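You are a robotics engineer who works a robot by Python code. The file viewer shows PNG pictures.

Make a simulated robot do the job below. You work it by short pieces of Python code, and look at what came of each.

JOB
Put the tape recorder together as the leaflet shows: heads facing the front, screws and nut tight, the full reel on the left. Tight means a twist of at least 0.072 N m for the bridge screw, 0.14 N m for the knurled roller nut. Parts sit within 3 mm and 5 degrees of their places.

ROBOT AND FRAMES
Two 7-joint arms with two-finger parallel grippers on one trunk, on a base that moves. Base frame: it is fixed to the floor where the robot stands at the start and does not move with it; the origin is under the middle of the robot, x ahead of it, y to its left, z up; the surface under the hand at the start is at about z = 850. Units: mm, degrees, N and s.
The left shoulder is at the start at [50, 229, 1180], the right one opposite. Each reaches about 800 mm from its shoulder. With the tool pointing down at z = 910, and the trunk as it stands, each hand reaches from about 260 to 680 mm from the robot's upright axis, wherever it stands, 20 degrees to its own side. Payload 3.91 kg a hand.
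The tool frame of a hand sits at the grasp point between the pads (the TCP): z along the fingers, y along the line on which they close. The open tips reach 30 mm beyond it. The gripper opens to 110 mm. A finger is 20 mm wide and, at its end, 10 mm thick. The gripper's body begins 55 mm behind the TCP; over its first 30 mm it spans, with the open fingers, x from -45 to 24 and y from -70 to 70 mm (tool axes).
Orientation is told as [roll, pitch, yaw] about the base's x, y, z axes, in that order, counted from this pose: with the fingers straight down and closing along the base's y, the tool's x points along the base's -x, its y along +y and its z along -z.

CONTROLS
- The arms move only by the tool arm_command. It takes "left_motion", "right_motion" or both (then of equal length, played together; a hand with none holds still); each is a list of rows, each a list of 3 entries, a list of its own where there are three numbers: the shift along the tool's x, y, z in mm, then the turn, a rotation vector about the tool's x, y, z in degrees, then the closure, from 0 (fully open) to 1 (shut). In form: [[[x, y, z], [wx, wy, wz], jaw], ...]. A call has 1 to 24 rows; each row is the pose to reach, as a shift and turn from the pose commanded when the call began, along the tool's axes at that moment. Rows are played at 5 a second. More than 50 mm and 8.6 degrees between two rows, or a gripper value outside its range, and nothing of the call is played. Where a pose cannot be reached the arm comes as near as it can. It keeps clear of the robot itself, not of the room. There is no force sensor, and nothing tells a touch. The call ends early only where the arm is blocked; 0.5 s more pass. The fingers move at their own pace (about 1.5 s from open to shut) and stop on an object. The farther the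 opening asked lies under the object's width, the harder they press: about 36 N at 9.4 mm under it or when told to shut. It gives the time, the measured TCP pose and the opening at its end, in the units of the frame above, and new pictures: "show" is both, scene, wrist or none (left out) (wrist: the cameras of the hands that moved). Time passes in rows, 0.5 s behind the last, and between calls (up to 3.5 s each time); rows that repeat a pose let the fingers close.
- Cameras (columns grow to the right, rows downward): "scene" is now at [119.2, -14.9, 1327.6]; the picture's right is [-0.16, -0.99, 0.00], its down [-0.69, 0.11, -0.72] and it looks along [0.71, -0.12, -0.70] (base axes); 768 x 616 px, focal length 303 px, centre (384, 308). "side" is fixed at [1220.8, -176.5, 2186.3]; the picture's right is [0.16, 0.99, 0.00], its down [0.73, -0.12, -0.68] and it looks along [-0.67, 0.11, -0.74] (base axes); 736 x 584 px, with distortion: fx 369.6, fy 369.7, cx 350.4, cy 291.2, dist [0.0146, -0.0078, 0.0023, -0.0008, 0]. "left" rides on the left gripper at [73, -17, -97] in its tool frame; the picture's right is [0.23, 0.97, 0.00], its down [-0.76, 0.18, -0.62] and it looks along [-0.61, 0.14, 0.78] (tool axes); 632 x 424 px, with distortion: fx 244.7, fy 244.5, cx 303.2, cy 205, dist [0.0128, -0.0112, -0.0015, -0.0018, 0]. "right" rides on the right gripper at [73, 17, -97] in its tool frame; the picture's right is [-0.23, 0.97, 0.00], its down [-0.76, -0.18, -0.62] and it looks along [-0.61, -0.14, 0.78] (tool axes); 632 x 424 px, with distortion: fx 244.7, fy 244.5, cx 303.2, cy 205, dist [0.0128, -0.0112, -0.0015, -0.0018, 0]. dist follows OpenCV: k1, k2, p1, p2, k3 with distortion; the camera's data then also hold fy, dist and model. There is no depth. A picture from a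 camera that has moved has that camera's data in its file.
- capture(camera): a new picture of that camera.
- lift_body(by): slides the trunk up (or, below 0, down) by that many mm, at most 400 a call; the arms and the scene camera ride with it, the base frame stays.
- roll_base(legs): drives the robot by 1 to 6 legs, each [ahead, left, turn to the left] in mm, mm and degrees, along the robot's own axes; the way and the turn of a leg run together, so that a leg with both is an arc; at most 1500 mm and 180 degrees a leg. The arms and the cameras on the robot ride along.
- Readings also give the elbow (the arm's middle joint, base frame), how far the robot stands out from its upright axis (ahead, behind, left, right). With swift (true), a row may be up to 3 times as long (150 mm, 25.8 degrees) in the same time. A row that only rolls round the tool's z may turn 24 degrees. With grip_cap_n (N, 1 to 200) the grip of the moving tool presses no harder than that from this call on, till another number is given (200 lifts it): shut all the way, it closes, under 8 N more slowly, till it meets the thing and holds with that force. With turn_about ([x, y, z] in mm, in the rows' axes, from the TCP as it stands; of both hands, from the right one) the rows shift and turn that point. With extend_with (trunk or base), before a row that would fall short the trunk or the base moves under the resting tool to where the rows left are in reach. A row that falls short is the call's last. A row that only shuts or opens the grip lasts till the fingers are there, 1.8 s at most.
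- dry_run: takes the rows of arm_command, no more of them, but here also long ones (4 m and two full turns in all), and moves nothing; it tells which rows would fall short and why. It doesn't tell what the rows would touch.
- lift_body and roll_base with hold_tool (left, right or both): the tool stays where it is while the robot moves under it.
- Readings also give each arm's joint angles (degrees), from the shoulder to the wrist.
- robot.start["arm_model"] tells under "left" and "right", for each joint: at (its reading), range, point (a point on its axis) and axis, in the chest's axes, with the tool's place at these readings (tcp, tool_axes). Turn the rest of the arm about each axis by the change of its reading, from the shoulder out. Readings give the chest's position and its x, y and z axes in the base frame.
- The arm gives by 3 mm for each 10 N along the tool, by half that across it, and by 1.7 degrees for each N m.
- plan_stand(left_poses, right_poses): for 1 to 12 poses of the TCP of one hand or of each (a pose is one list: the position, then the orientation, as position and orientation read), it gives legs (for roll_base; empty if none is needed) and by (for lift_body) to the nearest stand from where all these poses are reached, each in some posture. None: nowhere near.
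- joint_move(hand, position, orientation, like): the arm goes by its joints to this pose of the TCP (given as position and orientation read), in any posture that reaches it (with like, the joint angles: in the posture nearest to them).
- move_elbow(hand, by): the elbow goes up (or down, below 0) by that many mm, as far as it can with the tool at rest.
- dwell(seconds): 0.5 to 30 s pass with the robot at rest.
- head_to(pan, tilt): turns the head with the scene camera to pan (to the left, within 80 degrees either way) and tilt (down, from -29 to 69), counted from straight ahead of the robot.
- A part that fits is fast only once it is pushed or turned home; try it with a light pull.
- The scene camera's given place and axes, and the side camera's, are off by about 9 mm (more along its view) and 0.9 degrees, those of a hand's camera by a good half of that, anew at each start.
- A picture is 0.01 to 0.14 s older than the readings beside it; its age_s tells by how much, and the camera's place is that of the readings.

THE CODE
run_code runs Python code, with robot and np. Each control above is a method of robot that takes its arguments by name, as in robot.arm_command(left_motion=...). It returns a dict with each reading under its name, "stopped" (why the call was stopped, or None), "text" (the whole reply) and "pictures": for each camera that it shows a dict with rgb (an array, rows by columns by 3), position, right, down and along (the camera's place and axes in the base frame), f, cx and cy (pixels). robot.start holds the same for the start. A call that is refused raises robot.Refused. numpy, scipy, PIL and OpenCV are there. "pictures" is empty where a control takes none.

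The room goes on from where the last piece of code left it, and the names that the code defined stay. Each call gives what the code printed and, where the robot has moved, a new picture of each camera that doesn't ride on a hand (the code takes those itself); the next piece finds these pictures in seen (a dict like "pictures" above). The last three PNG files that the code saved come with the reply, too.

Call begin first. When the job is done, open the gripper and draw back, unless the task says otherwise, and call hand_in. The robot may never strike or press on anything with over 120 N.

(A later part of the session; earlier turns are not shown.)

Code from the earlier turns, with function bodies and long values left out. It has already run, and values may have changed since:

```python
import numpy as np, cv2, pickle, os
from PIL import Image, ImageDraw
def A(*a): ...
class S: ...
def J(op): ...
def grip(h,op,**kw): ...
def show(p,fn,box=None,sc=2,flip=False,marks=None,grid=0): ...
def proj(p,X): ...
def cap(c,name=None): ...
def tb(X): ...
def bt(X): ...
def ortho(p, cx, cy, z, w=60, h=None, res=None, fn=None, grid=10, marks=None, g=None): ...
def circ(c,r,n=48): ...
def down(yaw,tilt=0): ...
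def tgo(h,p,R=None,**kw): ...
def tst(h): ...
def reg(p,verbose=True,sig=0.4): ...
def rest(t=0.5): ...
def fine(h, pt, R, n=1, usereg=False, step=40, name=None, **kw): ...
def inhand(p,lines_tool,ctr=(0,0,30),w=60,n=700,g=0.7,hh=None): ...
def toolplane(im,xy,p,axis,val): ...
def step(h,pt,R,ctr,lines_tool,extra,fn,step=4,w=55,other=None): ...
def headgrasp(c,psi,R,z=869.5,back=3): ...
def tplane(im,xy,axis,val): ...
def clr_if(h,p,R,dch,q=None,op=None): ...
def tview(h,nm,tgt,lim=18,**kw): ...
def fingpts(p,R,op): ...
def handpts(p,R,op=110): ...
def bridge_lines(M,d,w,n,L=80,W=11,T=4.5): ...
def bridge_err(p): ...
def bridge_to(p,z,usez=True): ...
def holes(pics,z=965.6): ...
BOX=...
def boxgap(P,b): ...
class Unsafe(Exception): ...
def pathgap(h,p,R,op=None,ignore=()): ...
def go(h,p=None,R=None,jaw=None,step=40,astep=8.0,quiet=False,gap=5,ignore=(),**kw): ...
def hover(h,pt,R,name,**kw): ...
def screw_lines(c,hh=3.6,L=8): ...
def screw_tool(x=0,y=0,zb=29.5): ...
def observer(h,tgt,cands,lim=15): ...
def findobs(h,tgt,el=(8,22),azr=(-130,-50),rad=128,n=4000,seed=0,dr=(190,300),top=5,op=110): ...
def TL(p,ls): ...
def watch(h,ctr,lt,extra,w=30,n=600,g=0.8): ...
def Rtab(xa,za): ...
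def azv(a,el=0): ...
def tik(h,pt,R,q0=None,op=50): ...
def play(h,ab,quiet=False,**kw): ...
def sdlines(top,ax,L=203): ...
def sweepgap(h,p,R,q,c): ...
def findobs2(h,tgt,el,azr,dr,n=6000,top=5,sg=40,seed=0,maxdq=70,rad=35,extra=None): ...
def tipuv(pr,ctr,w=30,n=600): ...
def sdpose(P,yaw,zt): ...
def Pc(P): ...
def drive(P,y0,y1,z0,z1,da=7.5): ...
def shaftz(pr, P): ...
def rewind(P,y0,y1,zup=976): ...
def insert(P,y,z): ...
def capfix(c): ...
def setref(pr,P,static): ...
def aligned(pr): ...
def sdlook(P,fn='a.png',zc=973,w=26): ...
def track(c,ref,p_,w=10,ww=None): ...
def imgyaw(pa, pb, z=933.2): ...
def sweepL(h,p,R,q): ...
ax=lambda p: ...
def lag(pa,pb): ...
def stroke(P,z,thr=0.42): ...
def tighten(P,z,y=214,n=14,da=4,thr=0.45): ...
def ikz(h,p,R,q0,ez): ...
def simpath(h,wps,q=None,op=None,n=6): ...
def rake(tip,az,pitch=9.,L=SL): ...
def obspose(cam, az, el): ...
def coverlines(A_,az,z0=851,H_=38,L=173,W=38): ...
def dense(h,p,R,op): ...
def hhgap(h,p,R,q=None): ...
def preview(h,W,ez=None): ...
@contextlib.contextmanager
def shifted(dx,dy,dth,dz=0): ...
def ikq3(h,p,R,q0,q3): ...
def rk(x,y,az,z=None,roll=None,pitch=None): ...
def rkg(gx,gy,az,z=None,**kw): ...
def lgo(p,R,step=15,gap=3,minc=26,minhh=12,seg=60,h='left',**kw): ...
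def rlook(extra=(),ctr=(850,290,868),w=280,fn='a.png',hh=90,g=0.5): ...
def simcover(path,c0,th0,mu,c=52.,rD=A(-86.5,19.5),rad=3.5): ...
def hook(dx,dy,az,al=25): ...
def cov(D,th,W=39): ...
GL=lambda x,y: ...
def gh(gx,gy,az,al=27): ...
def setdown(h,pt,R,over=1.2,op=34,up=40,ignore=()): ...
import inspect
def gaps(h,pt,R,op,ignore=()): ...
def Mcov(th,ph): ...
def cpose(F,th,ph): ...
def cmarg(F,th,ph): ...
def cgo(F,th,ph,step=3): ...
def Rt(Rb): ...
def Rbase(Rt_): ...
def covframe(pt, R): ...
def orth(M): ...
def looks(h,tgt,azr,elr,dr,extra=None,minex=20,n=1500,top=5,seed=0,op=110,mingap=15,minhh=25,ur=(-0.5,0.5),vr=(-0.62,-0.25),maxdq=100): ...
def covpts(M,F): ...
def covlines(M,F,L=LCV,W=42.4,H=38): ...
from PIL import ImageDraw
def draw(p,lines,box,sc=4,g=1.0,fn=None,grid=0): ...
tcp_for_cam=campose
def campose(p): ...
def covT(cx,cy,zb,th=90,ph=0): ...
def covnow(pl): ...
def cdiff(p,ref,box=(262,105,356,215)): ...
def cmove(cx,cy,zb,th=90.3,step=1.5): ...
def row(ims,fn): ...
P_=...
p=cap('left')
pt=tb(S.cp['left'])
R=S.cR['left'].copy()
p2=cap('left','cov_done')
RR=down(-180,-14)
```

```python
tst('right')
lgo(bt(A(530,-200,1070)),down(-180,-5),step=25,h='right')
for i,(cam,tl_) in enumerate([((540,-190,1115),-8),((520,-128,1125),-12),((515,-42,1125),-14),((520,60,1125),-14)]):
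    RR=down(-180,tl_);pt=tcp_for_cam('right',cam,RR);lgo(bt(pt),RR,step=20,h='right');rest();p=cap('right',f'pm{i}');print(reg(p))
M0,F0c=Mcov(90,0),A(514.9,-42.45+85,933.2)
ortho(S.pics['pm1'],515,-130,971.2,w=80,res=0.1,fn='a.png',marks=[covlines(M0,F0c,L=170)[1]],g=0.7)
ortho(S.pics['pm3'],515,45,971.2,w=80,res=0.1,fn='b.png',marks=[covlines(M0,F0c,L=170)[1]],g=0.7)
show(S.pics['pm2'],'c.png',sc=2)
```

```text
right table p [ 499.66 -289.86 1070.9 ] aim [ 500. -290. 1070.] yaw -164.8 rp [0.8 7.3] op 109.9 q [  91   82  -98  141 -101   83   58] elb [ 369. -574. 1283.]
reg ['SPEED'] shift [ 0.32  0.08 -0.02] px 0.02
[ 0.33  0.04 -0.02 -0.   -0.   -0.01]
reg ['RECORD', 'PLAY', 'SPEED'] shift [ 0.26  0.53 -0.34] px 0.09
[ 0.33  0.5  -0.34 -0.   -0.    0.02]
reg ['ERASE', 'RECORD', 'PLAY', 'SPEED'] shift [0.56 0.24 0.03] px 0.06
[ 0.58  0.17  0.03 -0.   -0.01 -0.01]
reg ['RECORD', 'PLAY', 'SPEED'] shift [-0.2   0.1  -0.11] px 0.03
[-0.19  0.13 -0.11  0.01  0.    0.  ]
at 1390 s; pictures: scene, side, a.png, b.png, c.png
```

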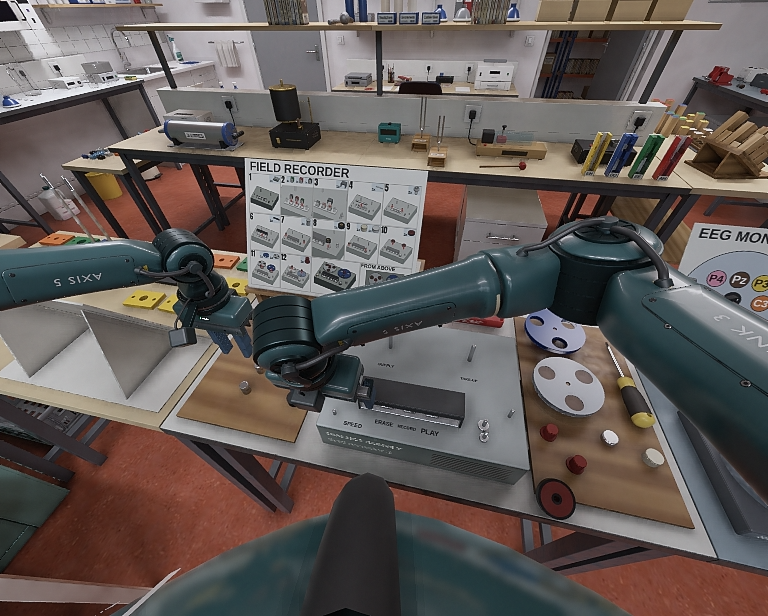

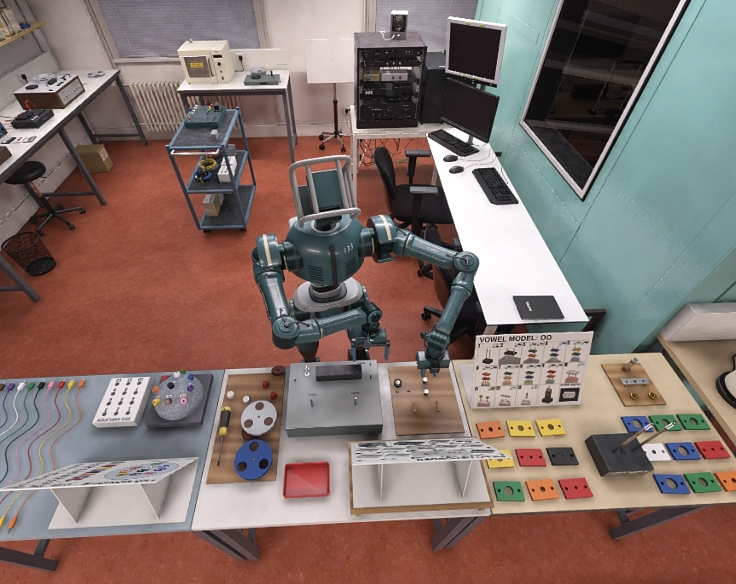

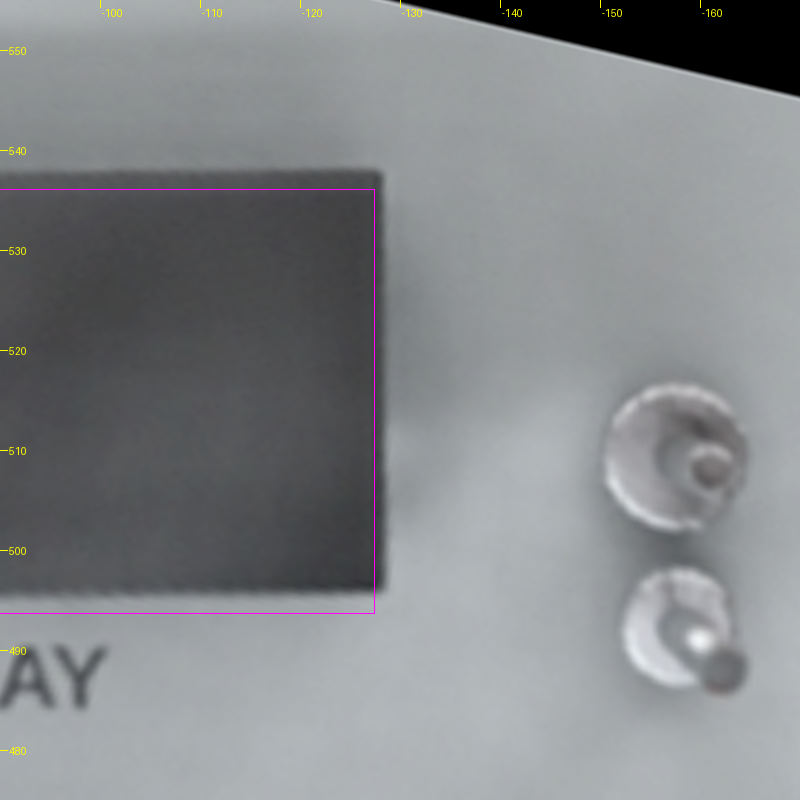

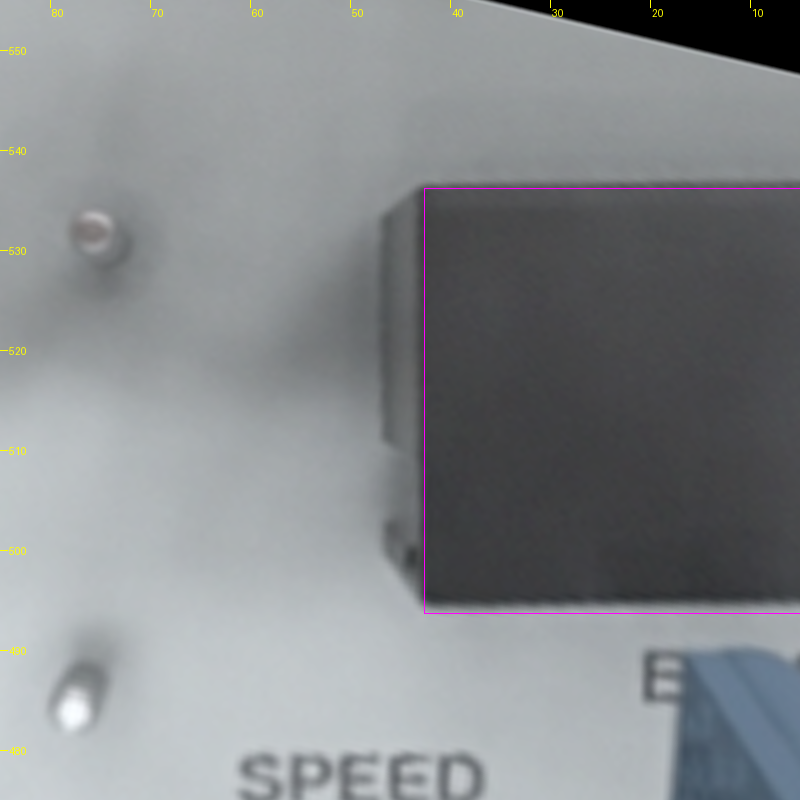

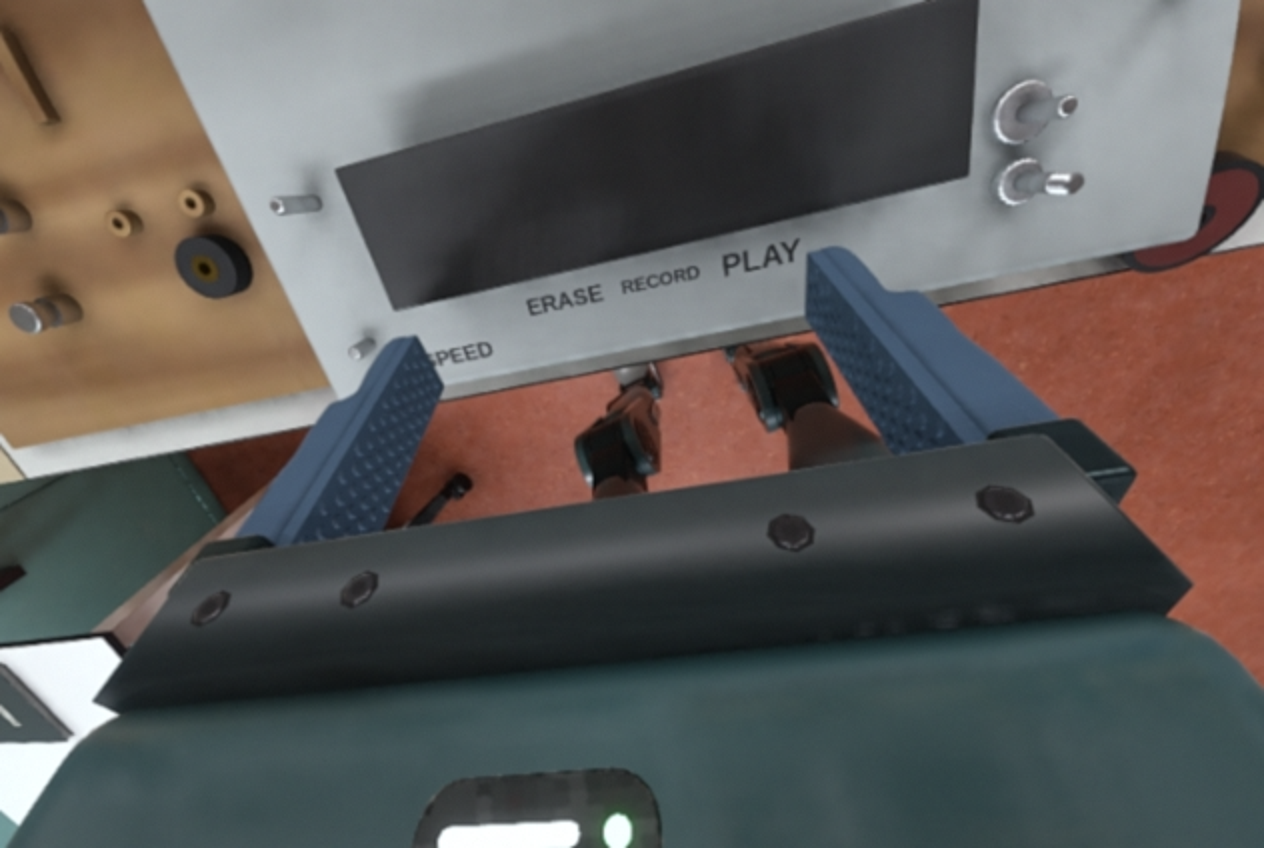

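```python
def multi(names,c,z,w=24,res=0.08,g=0.8,marks=None):
    out=[]
    for nme in names:
        p=S.pics[nme] if isinstance(nme,str) else nme
        im=ortho(p,c[0],c[1],z,w=w,res=res,grid=5,g=g,marks=marks);out.append(im)
    return out
def grid2(rows,fn):
    W_=Image.new('RGB',(max(sum(i.width for i in r) for r in rows),sum(max(i.height for i in r) for r in rows)));y=0
    for r in rows:
        x=0
        for i in r: W_.paste(i,(x,y));x+=i.width
        y+=max(i.height for i in r)
    W_.save(fn)
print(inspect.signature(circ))
def cr(c,z,r): return np.array([(c[0]+r*np.cos(a),c[1]+r*np.sin(a),z) for a in np.linspace(0,2*np.pi,25)])
GLp=(533.2,77.4);GRp=(533,-207);RP=(486.2,-164.3);SP=(480,78)
grid2([multi(['pm3','pl2','pm2','pl1'],GLp,954.5,marks=[cr(GLp,954.5,3)]),multi(['pm0','pm1','pl0','pm2'],GRp,954.5,marks=[cr(GRp,954.5,3)]),multi(['pm0','pm1','pl0','pm2'],RP,961.7,marks=[cr(RP,961.7,3)]),multi(['pm3','pl2','pm2','pl1'],SP,945,marks=[cr(SP,945,3)])],'a.png')
```

```text
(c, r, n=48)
at 1390 s; pictures: a.png
```

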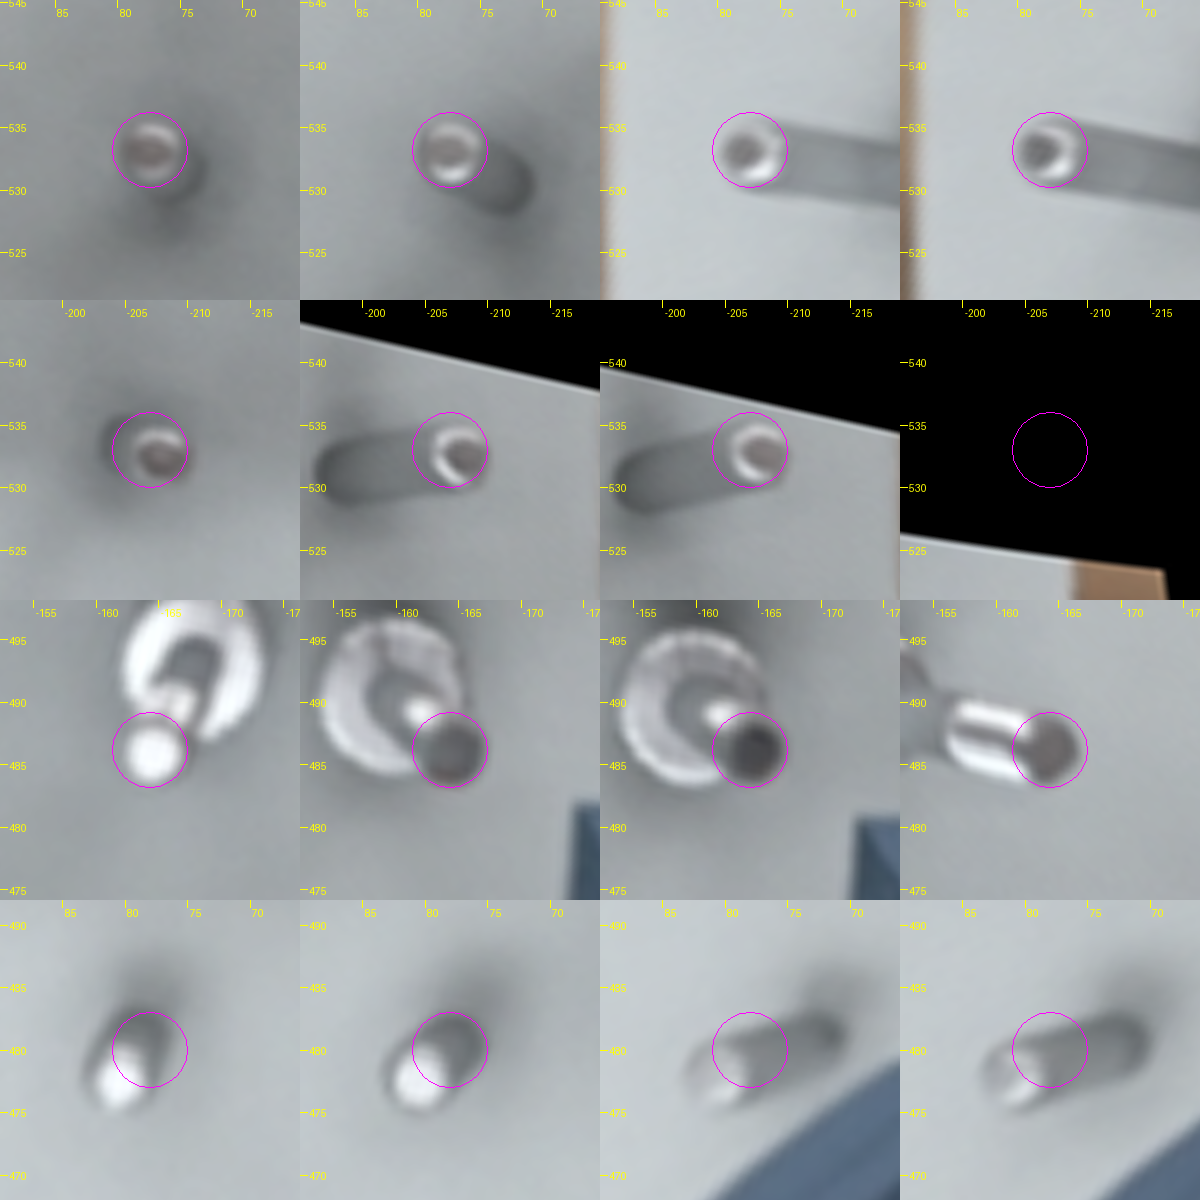

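```python
GLp=A(533.1,77.5,954.5);GRp=A(532.6,-207.8,954.5);RP=A(485.9,-164.5,961.7);SP=A(477.8,80.3,945.5)
lgo(bt(A(500,-100,1060)),down(-180,-8),step=25,h='right')
lgo(bt(A(540,-330,1080)),down(-170),step=25,h='right')
p=cap('left','gd1')
grid2([multi([p],(520,295.5),881,w=40,marks=[cr((520,295.5),881,8.5)])+multi([p],(570,290),881,w=40,marks=[cr((570,290),881,8.5)])],'a.png')
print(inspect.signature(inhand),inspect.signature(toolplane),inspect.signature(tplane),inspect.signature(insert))
```

```text
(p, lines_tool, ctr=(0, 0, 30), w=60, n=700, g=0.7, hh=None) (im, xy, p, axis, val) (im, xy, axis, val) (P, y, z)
at 1397 s; pictures: scene, side, a.png
```

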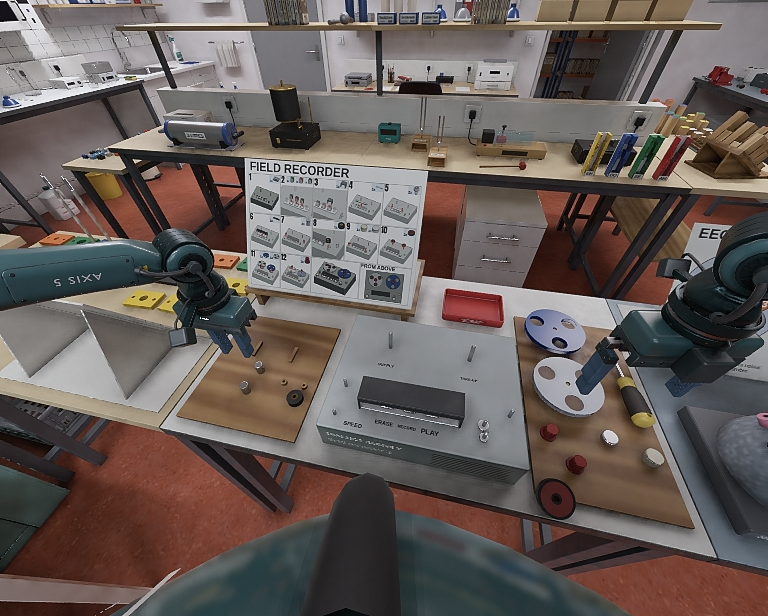

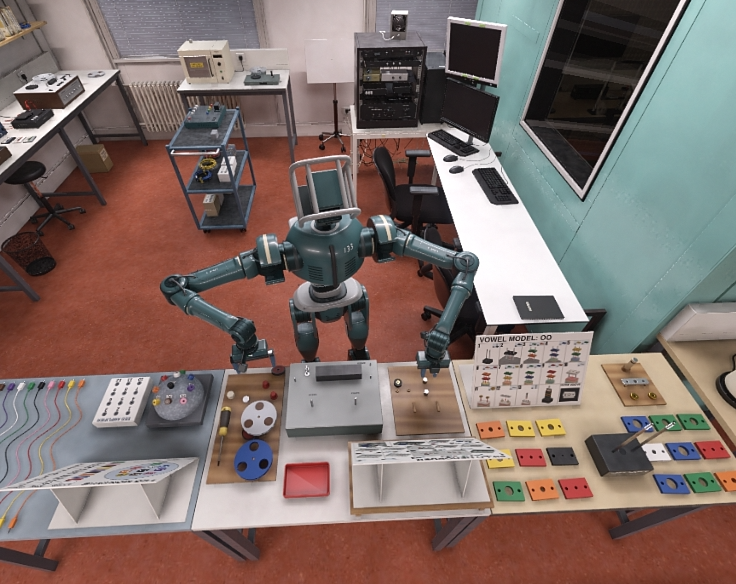

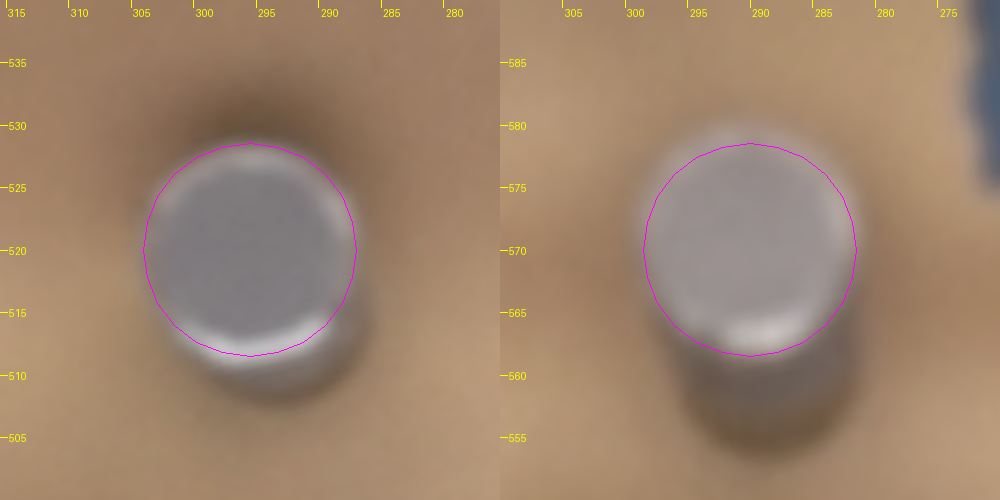

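```python
def pick(h,pt,R,op,cap_n,ignore=(),up=45,pre=25,close=0):
    pt=np.array(pt,float)
    lgo(bt(pt+A(0,0,up)),R,step=20,h=h,jaw=J(op),ignore=ignore,gap=1)
    fine(h,pt+A(0,0,pre),R,n=1,step=10,gap=1,ignore=ignore)
    p0=cap(h);e=tb(p0['tp'])-tb(S.cp[h])
    tgo(h,pt-e,R,step=4,quiet=True,gap=None);rest();p0=cap(h);print('at',np.round(tb(p0['tp']),1))
    grip(h,close,grip_cap_n=cap_n,quiet=True);rest();p1=cap(h);print('op',S.op[h],np.round(tb(p1['tp']),1))
    tgo(h,tb(S.cp[h])+A(0,0,up),R,step=8,quiet=True,gap=None);rest();p2=cap(h);print('op',S.op[h])
    return p0,p1,p2
def toolortho(p,z,cx=0,cy=0,w=36,res=0.06,circles=(),g=0.8,lines=()):
    # picture of the tool plane z, x up (camera side at the bottom), y to the right
    import cv2
    n=int(w/res);a=(np.arange(n)-n/2+0.5)*res
    X=np.stack([np.repeat((cx+a)[:,None],n,1),np.repeat((cy-a)[None,:],n,0),np.full((n,n),z)],-1).reshape(-1,3)
    Wd=p['tp']+X@p['tR'].T
    uv=np.array(proj(p,Wd)).reshape(n,n,2).astype(np.float32)
    im=cv2.remap((255*(p['rgb']/255.)**g).astype(np.uint8),uv[...,0],uv[...,1],cv2.INTER_CUBIC);im=Image.fromarray(im);d=ImageDraw.Draw(im)
    f=lambda x,y:((cy-y)/res+n/2,(x-cx)/res+n/2)
    for (x,y,r) in circles:
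        u0,v0=f(x,y);d.ellipse([u0-r/res,v0-r/res,u0+r/res,v0+r/res],outline=(255,0,255))
    for k in range(-100,101,5):
        u0,v0=f(k,k);d.line([(u0,0),(u0,6)],fill=(255,255,0));d.text((u0+2,6),f'y{k}',fill=(255,255,0));d.line([(0,v0),(6,v0)],fill=(255,255,0));d.text((8,v0-5),f'x{k}',fill=(255,255,0))
    return im
G1=pick('left',(519.8,295.6,891),down(0),34,12,ignore=('guide1',))
del BOX['guide1']
zt_=tb(G1[1]['tp'])[2]-881;print(zt_)
row([toolortho(p,zt_,circles=[(0,0,8.45)]) for p in G1],'a.png');draw(G1[2],[],(230,80,390,260),sc=5,g=0.7,fn='b.png')
```

```text
fine err [0.58 0.18 0.23] [-0.08  0.18 -0.2 ] 
 fine err [0.49 0.29 0.3 ] [-0.06  0.2  -0.2 ] 
at [518.8 295.8 890.3]
op 16.8 [518.7 295.9 890.4]
op 16.8
9.431932605113957
at 1407 s; pictures: scene, side, a.png, b.png
```

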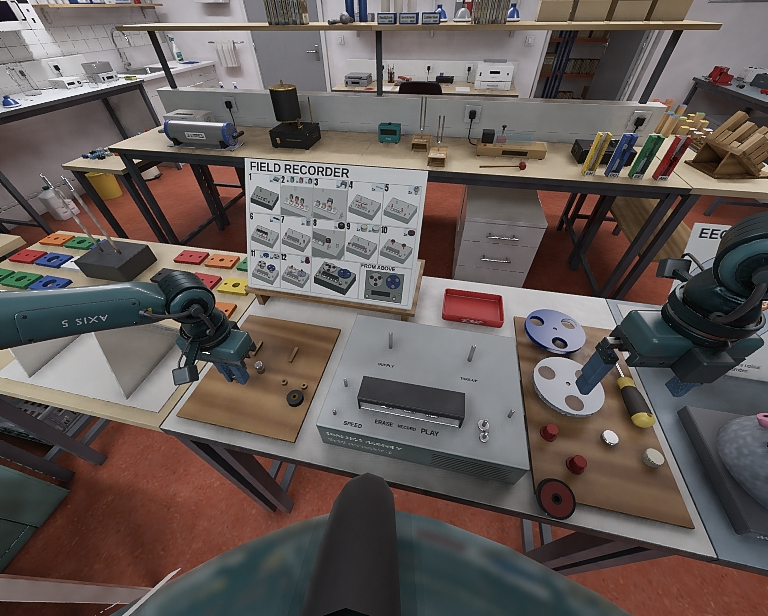

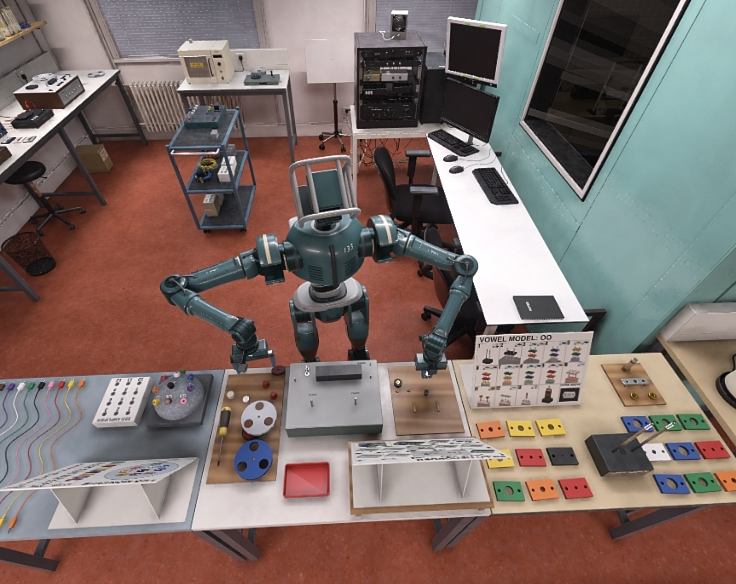

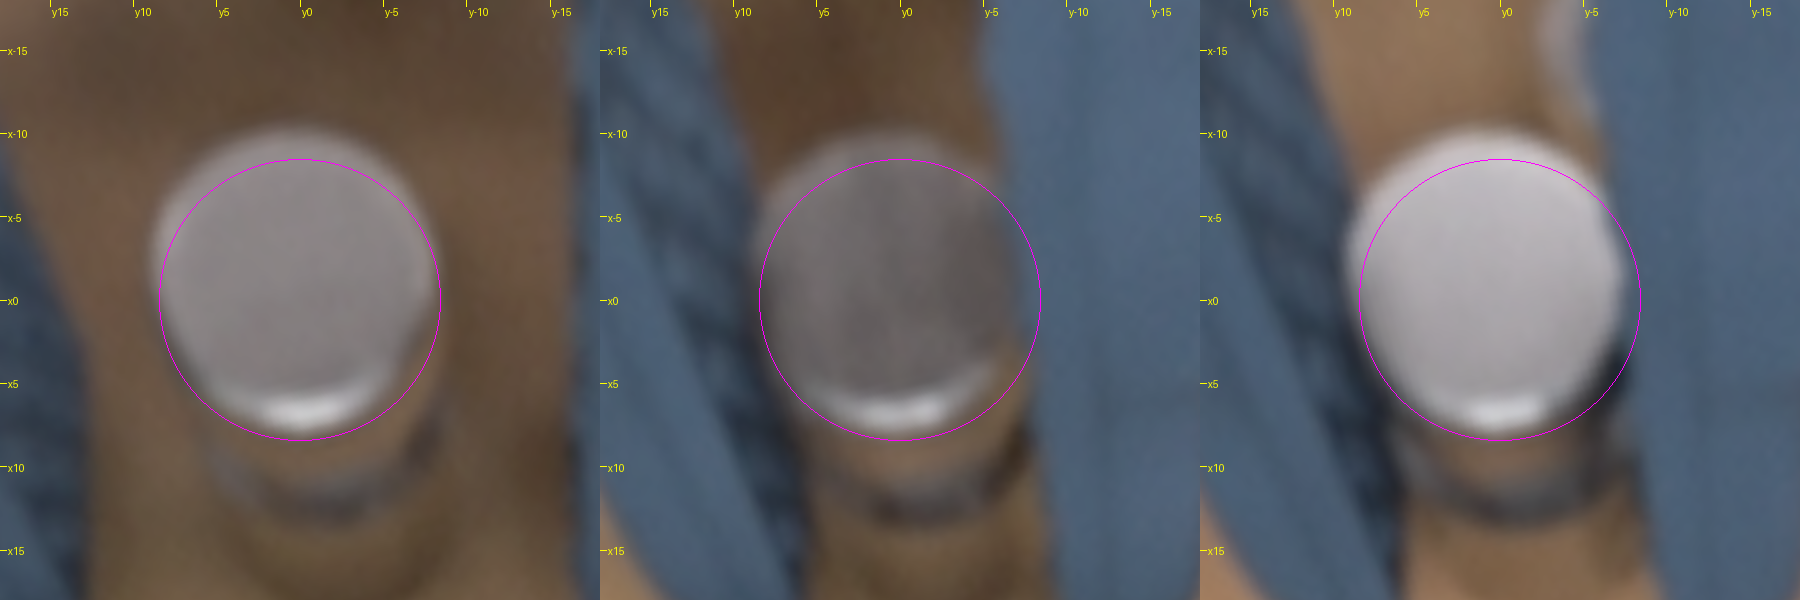

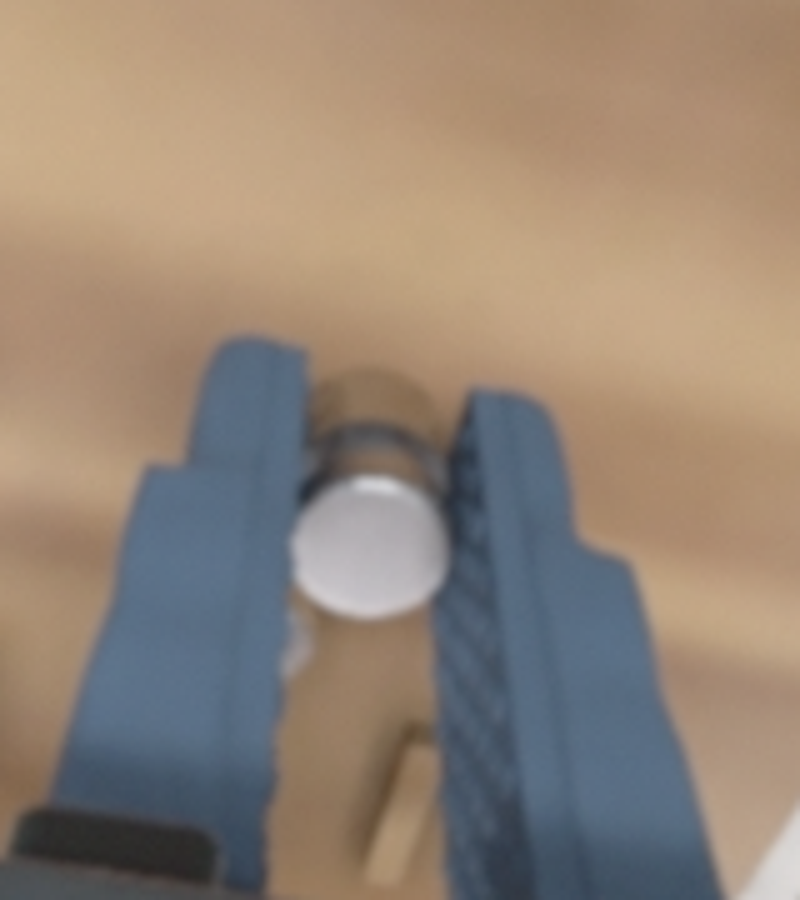

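```python
def over(h,pin,R,off,zb):
    # TCP (table) that puts the held part's axis (tool offset off; off[2] = its bottom) over the pin with its bottom at zb
    return A(pin[0],pin[1],zb)-Rt(R)@A(*off)
offG=(-1.2,0,32.4);R=down(90)
lgo(bt(A(520,280,1015)),down(0),step=20)
pt=over('left',GLp,R,offG,975);lgo(bt(pt+A(0,0,8)),R,step=20);fine('left',pt,R,n=1,step=5)
p=cap('left','g1h');print(tb(p['tp']),reg(p),tb(p['tp']))
row([toolortho(p,9.4,circles=[(-1.2,0,8.45)]),multi([p],GLp,954.5,w=36,res=0.06,marks=[cr(GLp,954.5,3)])[0]],'a.png');show(p,'b.png',sc=2)
```

```text
fine err [0.58 0.48 0.06] [-0.12 -0.09 -0.14] 
 fine err [0.58 0.51 0.1 ] [-0.12 -0.09 -0.11] 
reg ['SPEED'] shift [ 0.51  0.98 -0.07] px 0.03
[ 533.68   76.81 1007.5 ] [ 0.63  0.91 -0.07  0.01 -0.01 -0.01] [ 534.18   77.79 1007.43]
at 1417 s; pictures: scene, side, a.png, b.png
```

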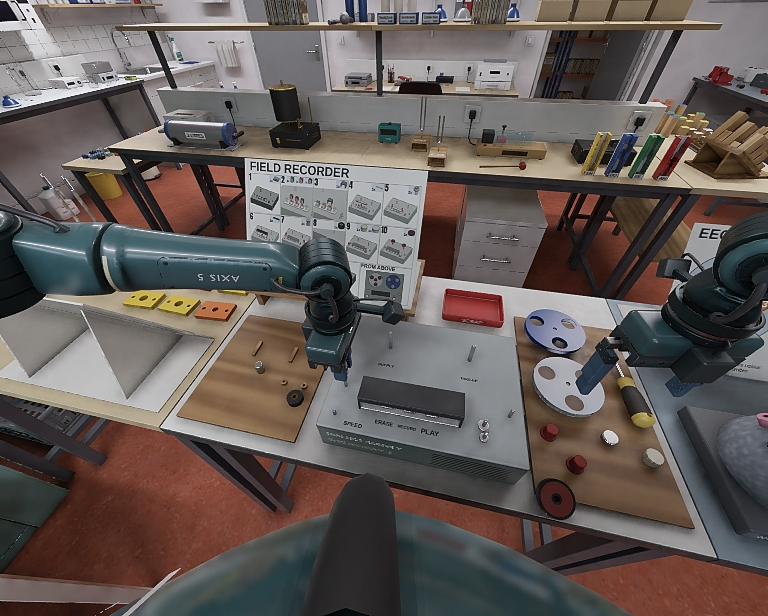

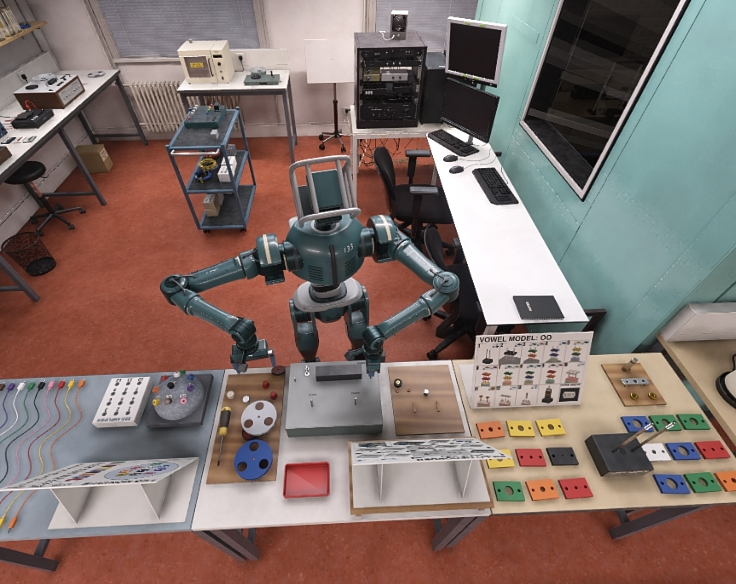

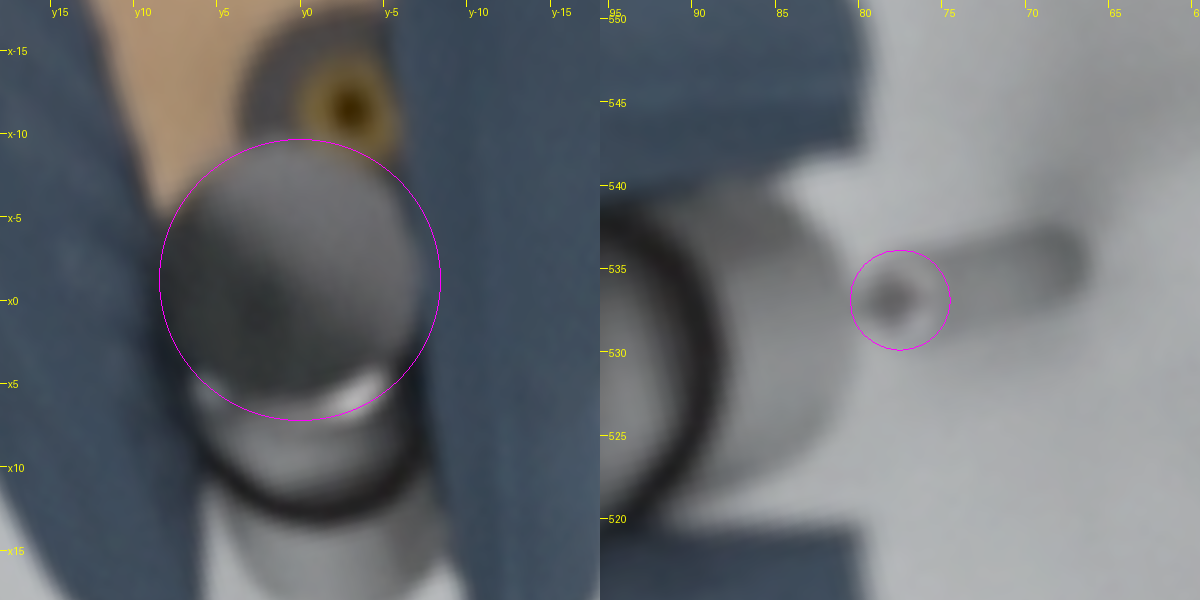

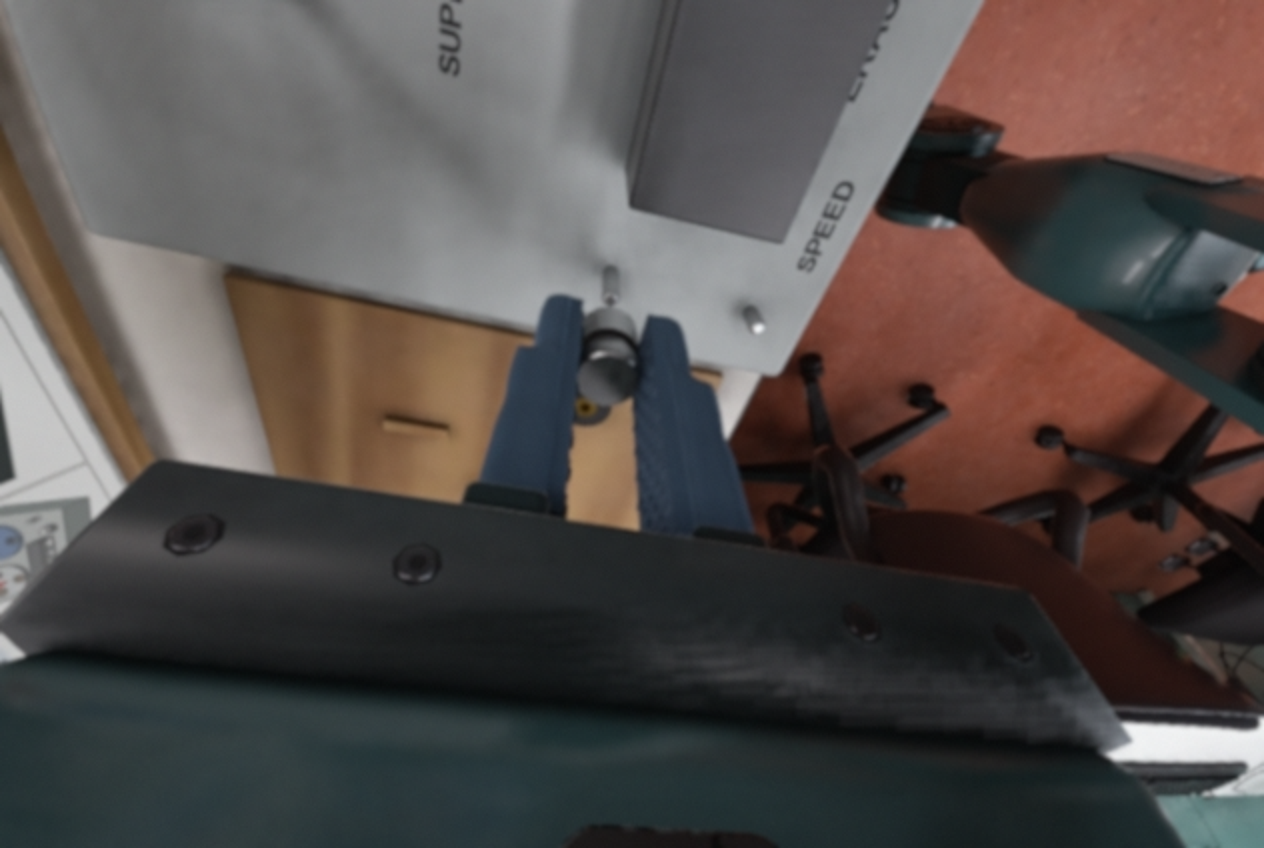

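```python
def servo(h,pt,R,n=3,tol=0.25,step=2,zt=False):
    # bring the measured TCP to pt (table) in x,y
    pt=np.array(pt,float);c=tb(S.cp[h]);aim=pt.copy()
    for i in range(n+1):
        tgo(h,aim,R,step=step,quiet=True,gap=None);rest();p=cap(h);e=tb(p['tp'])-pt
        if np.hypot(*e[:2])<tol or i==n: break
        aim[:2]-=e[:2]*0.7
    print('servo',np.round(e,2),'aim off',np.round(aim-pt,2));return aim,p
def probe(h,aim,R,zs,step=1.5,lim=1.8,ref=0.0):
    out=[]
    for z in zs:
        tgo(h,A(aim[0],aim[1],z),R,step=step,quiet=True,gap=None);rest();p=cap(h);m=tb(p['tp']);print(' z',round(z,1),'meas',np.round(m,2),'dz',round(m[2]-z,2),'op',p['op']);out.append(p)
        if m[2]-z-ref>lim: break
    return out
aim,p=servo('left',(533.0,75.6,954.5+32.4+2.5),R)
P_=probe('left',aim,R,[984.5,981.5])
row([toolortho(p,9.4,cx=5,circles=[(-1.2,0,8.45)]) for p in [p]+P_],'a.png')
```

```text
servo [ 0.2  -1.17  0.  ] aim off [-0.23 -0.67  0.  ]
 z 984.5 meas [532.75  75.67 984.2 ] dz -0.3 op 16.8
 z 981.5 meas [533.31  75.51 981.9 ] dz 0.4 op 16.8
at 1425 s; pictures: scene, side, a.png
```

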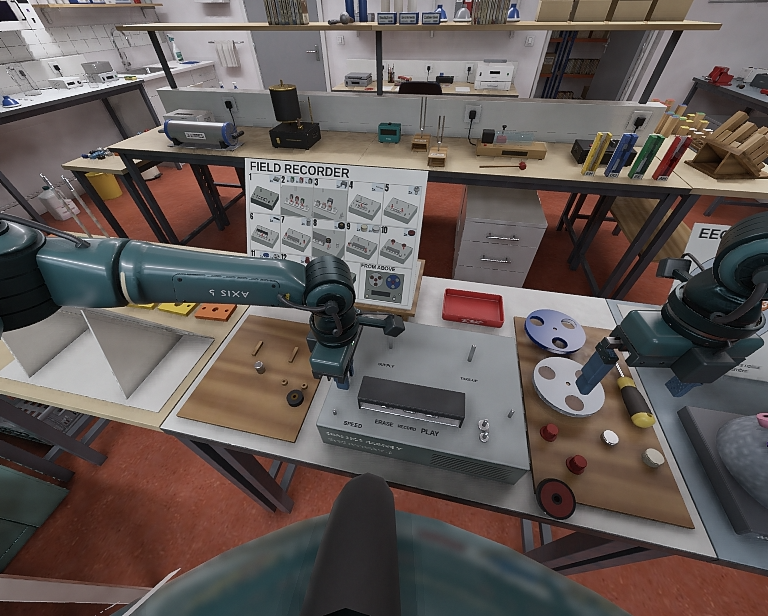

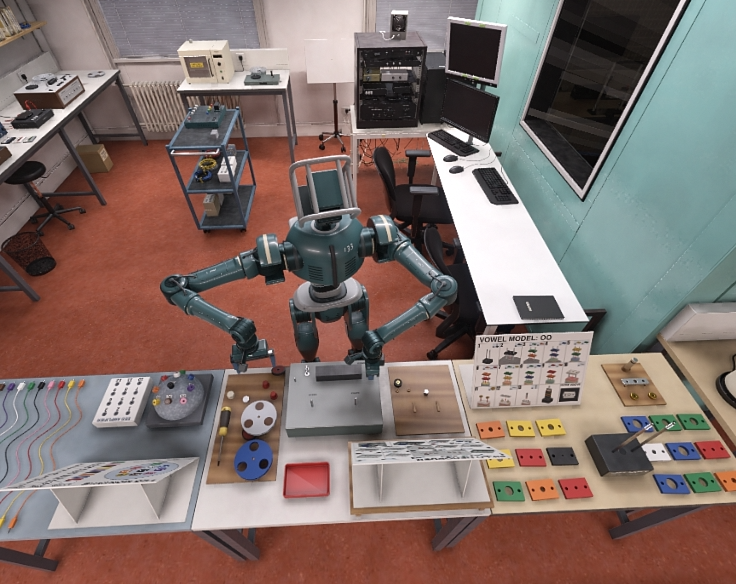

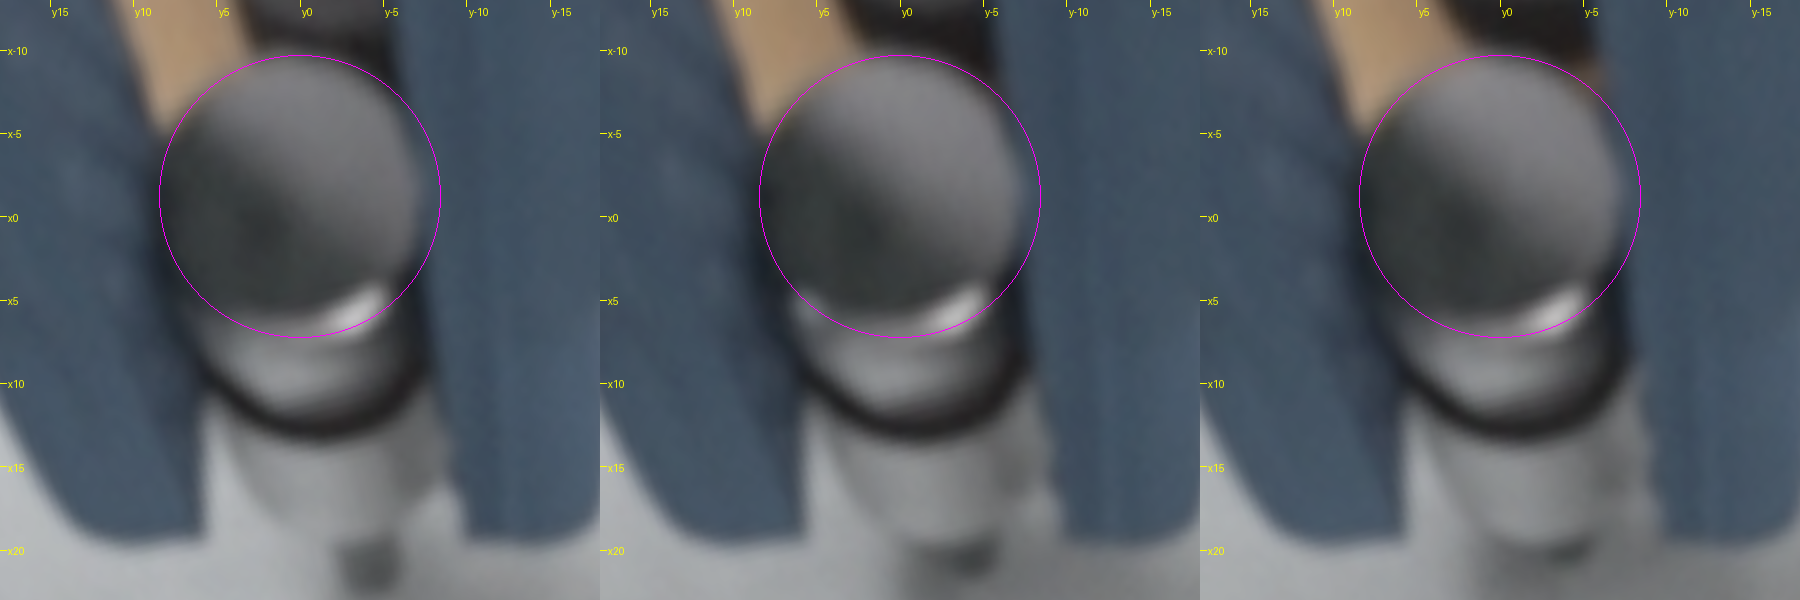

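```python
P_=probe('left',aim,R,[975,969,966,963.5],step=2)
row([toolortho(p,9.4,cx=5,res=0.09,circles=[(-1.2,0,8.45)]) for p in P_],'a.png')
```

```text
z 975 meas [532.43  74.93 975.9 ] dz 0.9 op 16.8
 z 969 meas [532.49  75.15 969.5 ] dz 0.5 op 16.8
 z 966 meas [532.61  75.7  965.97] dz -0.03 op 16.8
 z 963.5 meas [532.67  75.8  965.23] dz 1.73 op 16.8
at 1430 s; pictures: scene, side, a.png
```

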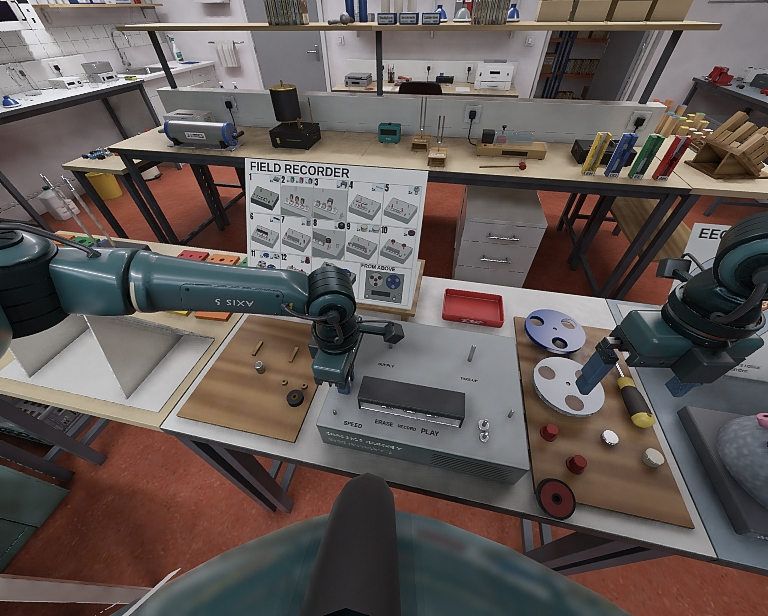

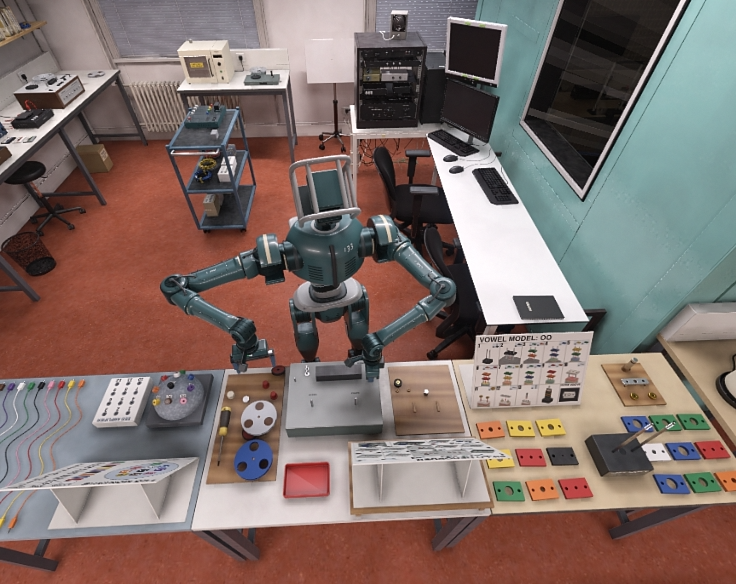

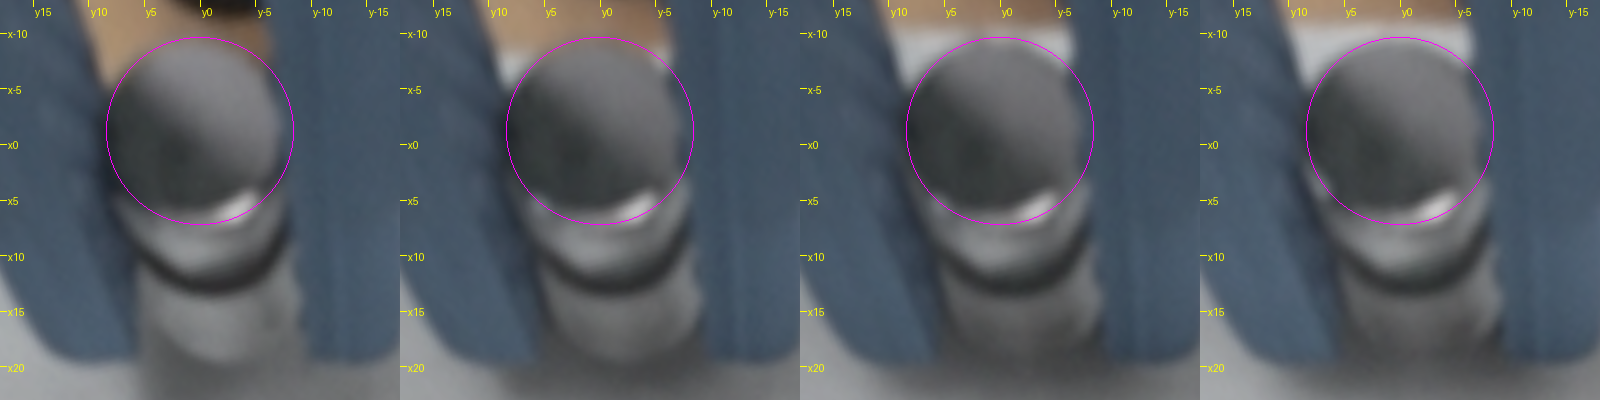

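```python
def release(h,op=34,up=45,relief=1.3):
    c=tb(S.cp[h]);R=S.cR[h].copy()
    if relief: tgo(h,c+A(0,0,relief),R,step=2,quiet=True,gap=None)
    grip(h,op,quiet=True);rest();p=cap(h)
    tgo(h,c+A(0,0,up),R,step=8,quiet=True,gap=None);rest();return p,cap(h)
p,p2=release('left');BOX['pinGL']=(524,542,68,87,957)
row([draw(q,[],(230,60,390,260),sc=4,g=0.7) for q in(p,p2)],'b.png')
lgo(bt(A(570,-440,1090)),down(-170),step=25,h='right')
lgo(bt(A(570,280,1010)),down(0),step=25)
G2=pick('left',(570.8,290.1,891),down(0),34,12,ignore=('guide2',))
del BOX['guide2']
zt_=tb(G2[1]['tp'])[2]-881;print(zt_)
row([toolortho(p,zt_,circles=[(0,0,8.45)]) for p in G2],'a.png')
```

```text
fine err [-0.84  0.59  1.42] [-0.13  0.05  0.21] 
 fine err [-0.34 -0.62 -0.17] [-0.11  0.06  0.21] 
at [570.4 290.6 891. ]
op 16.7 [570.7 290.4 890.9]
op 16.7
9.866148115379815
at 1452 s; pictures: scene, side, b.png, a.png
```

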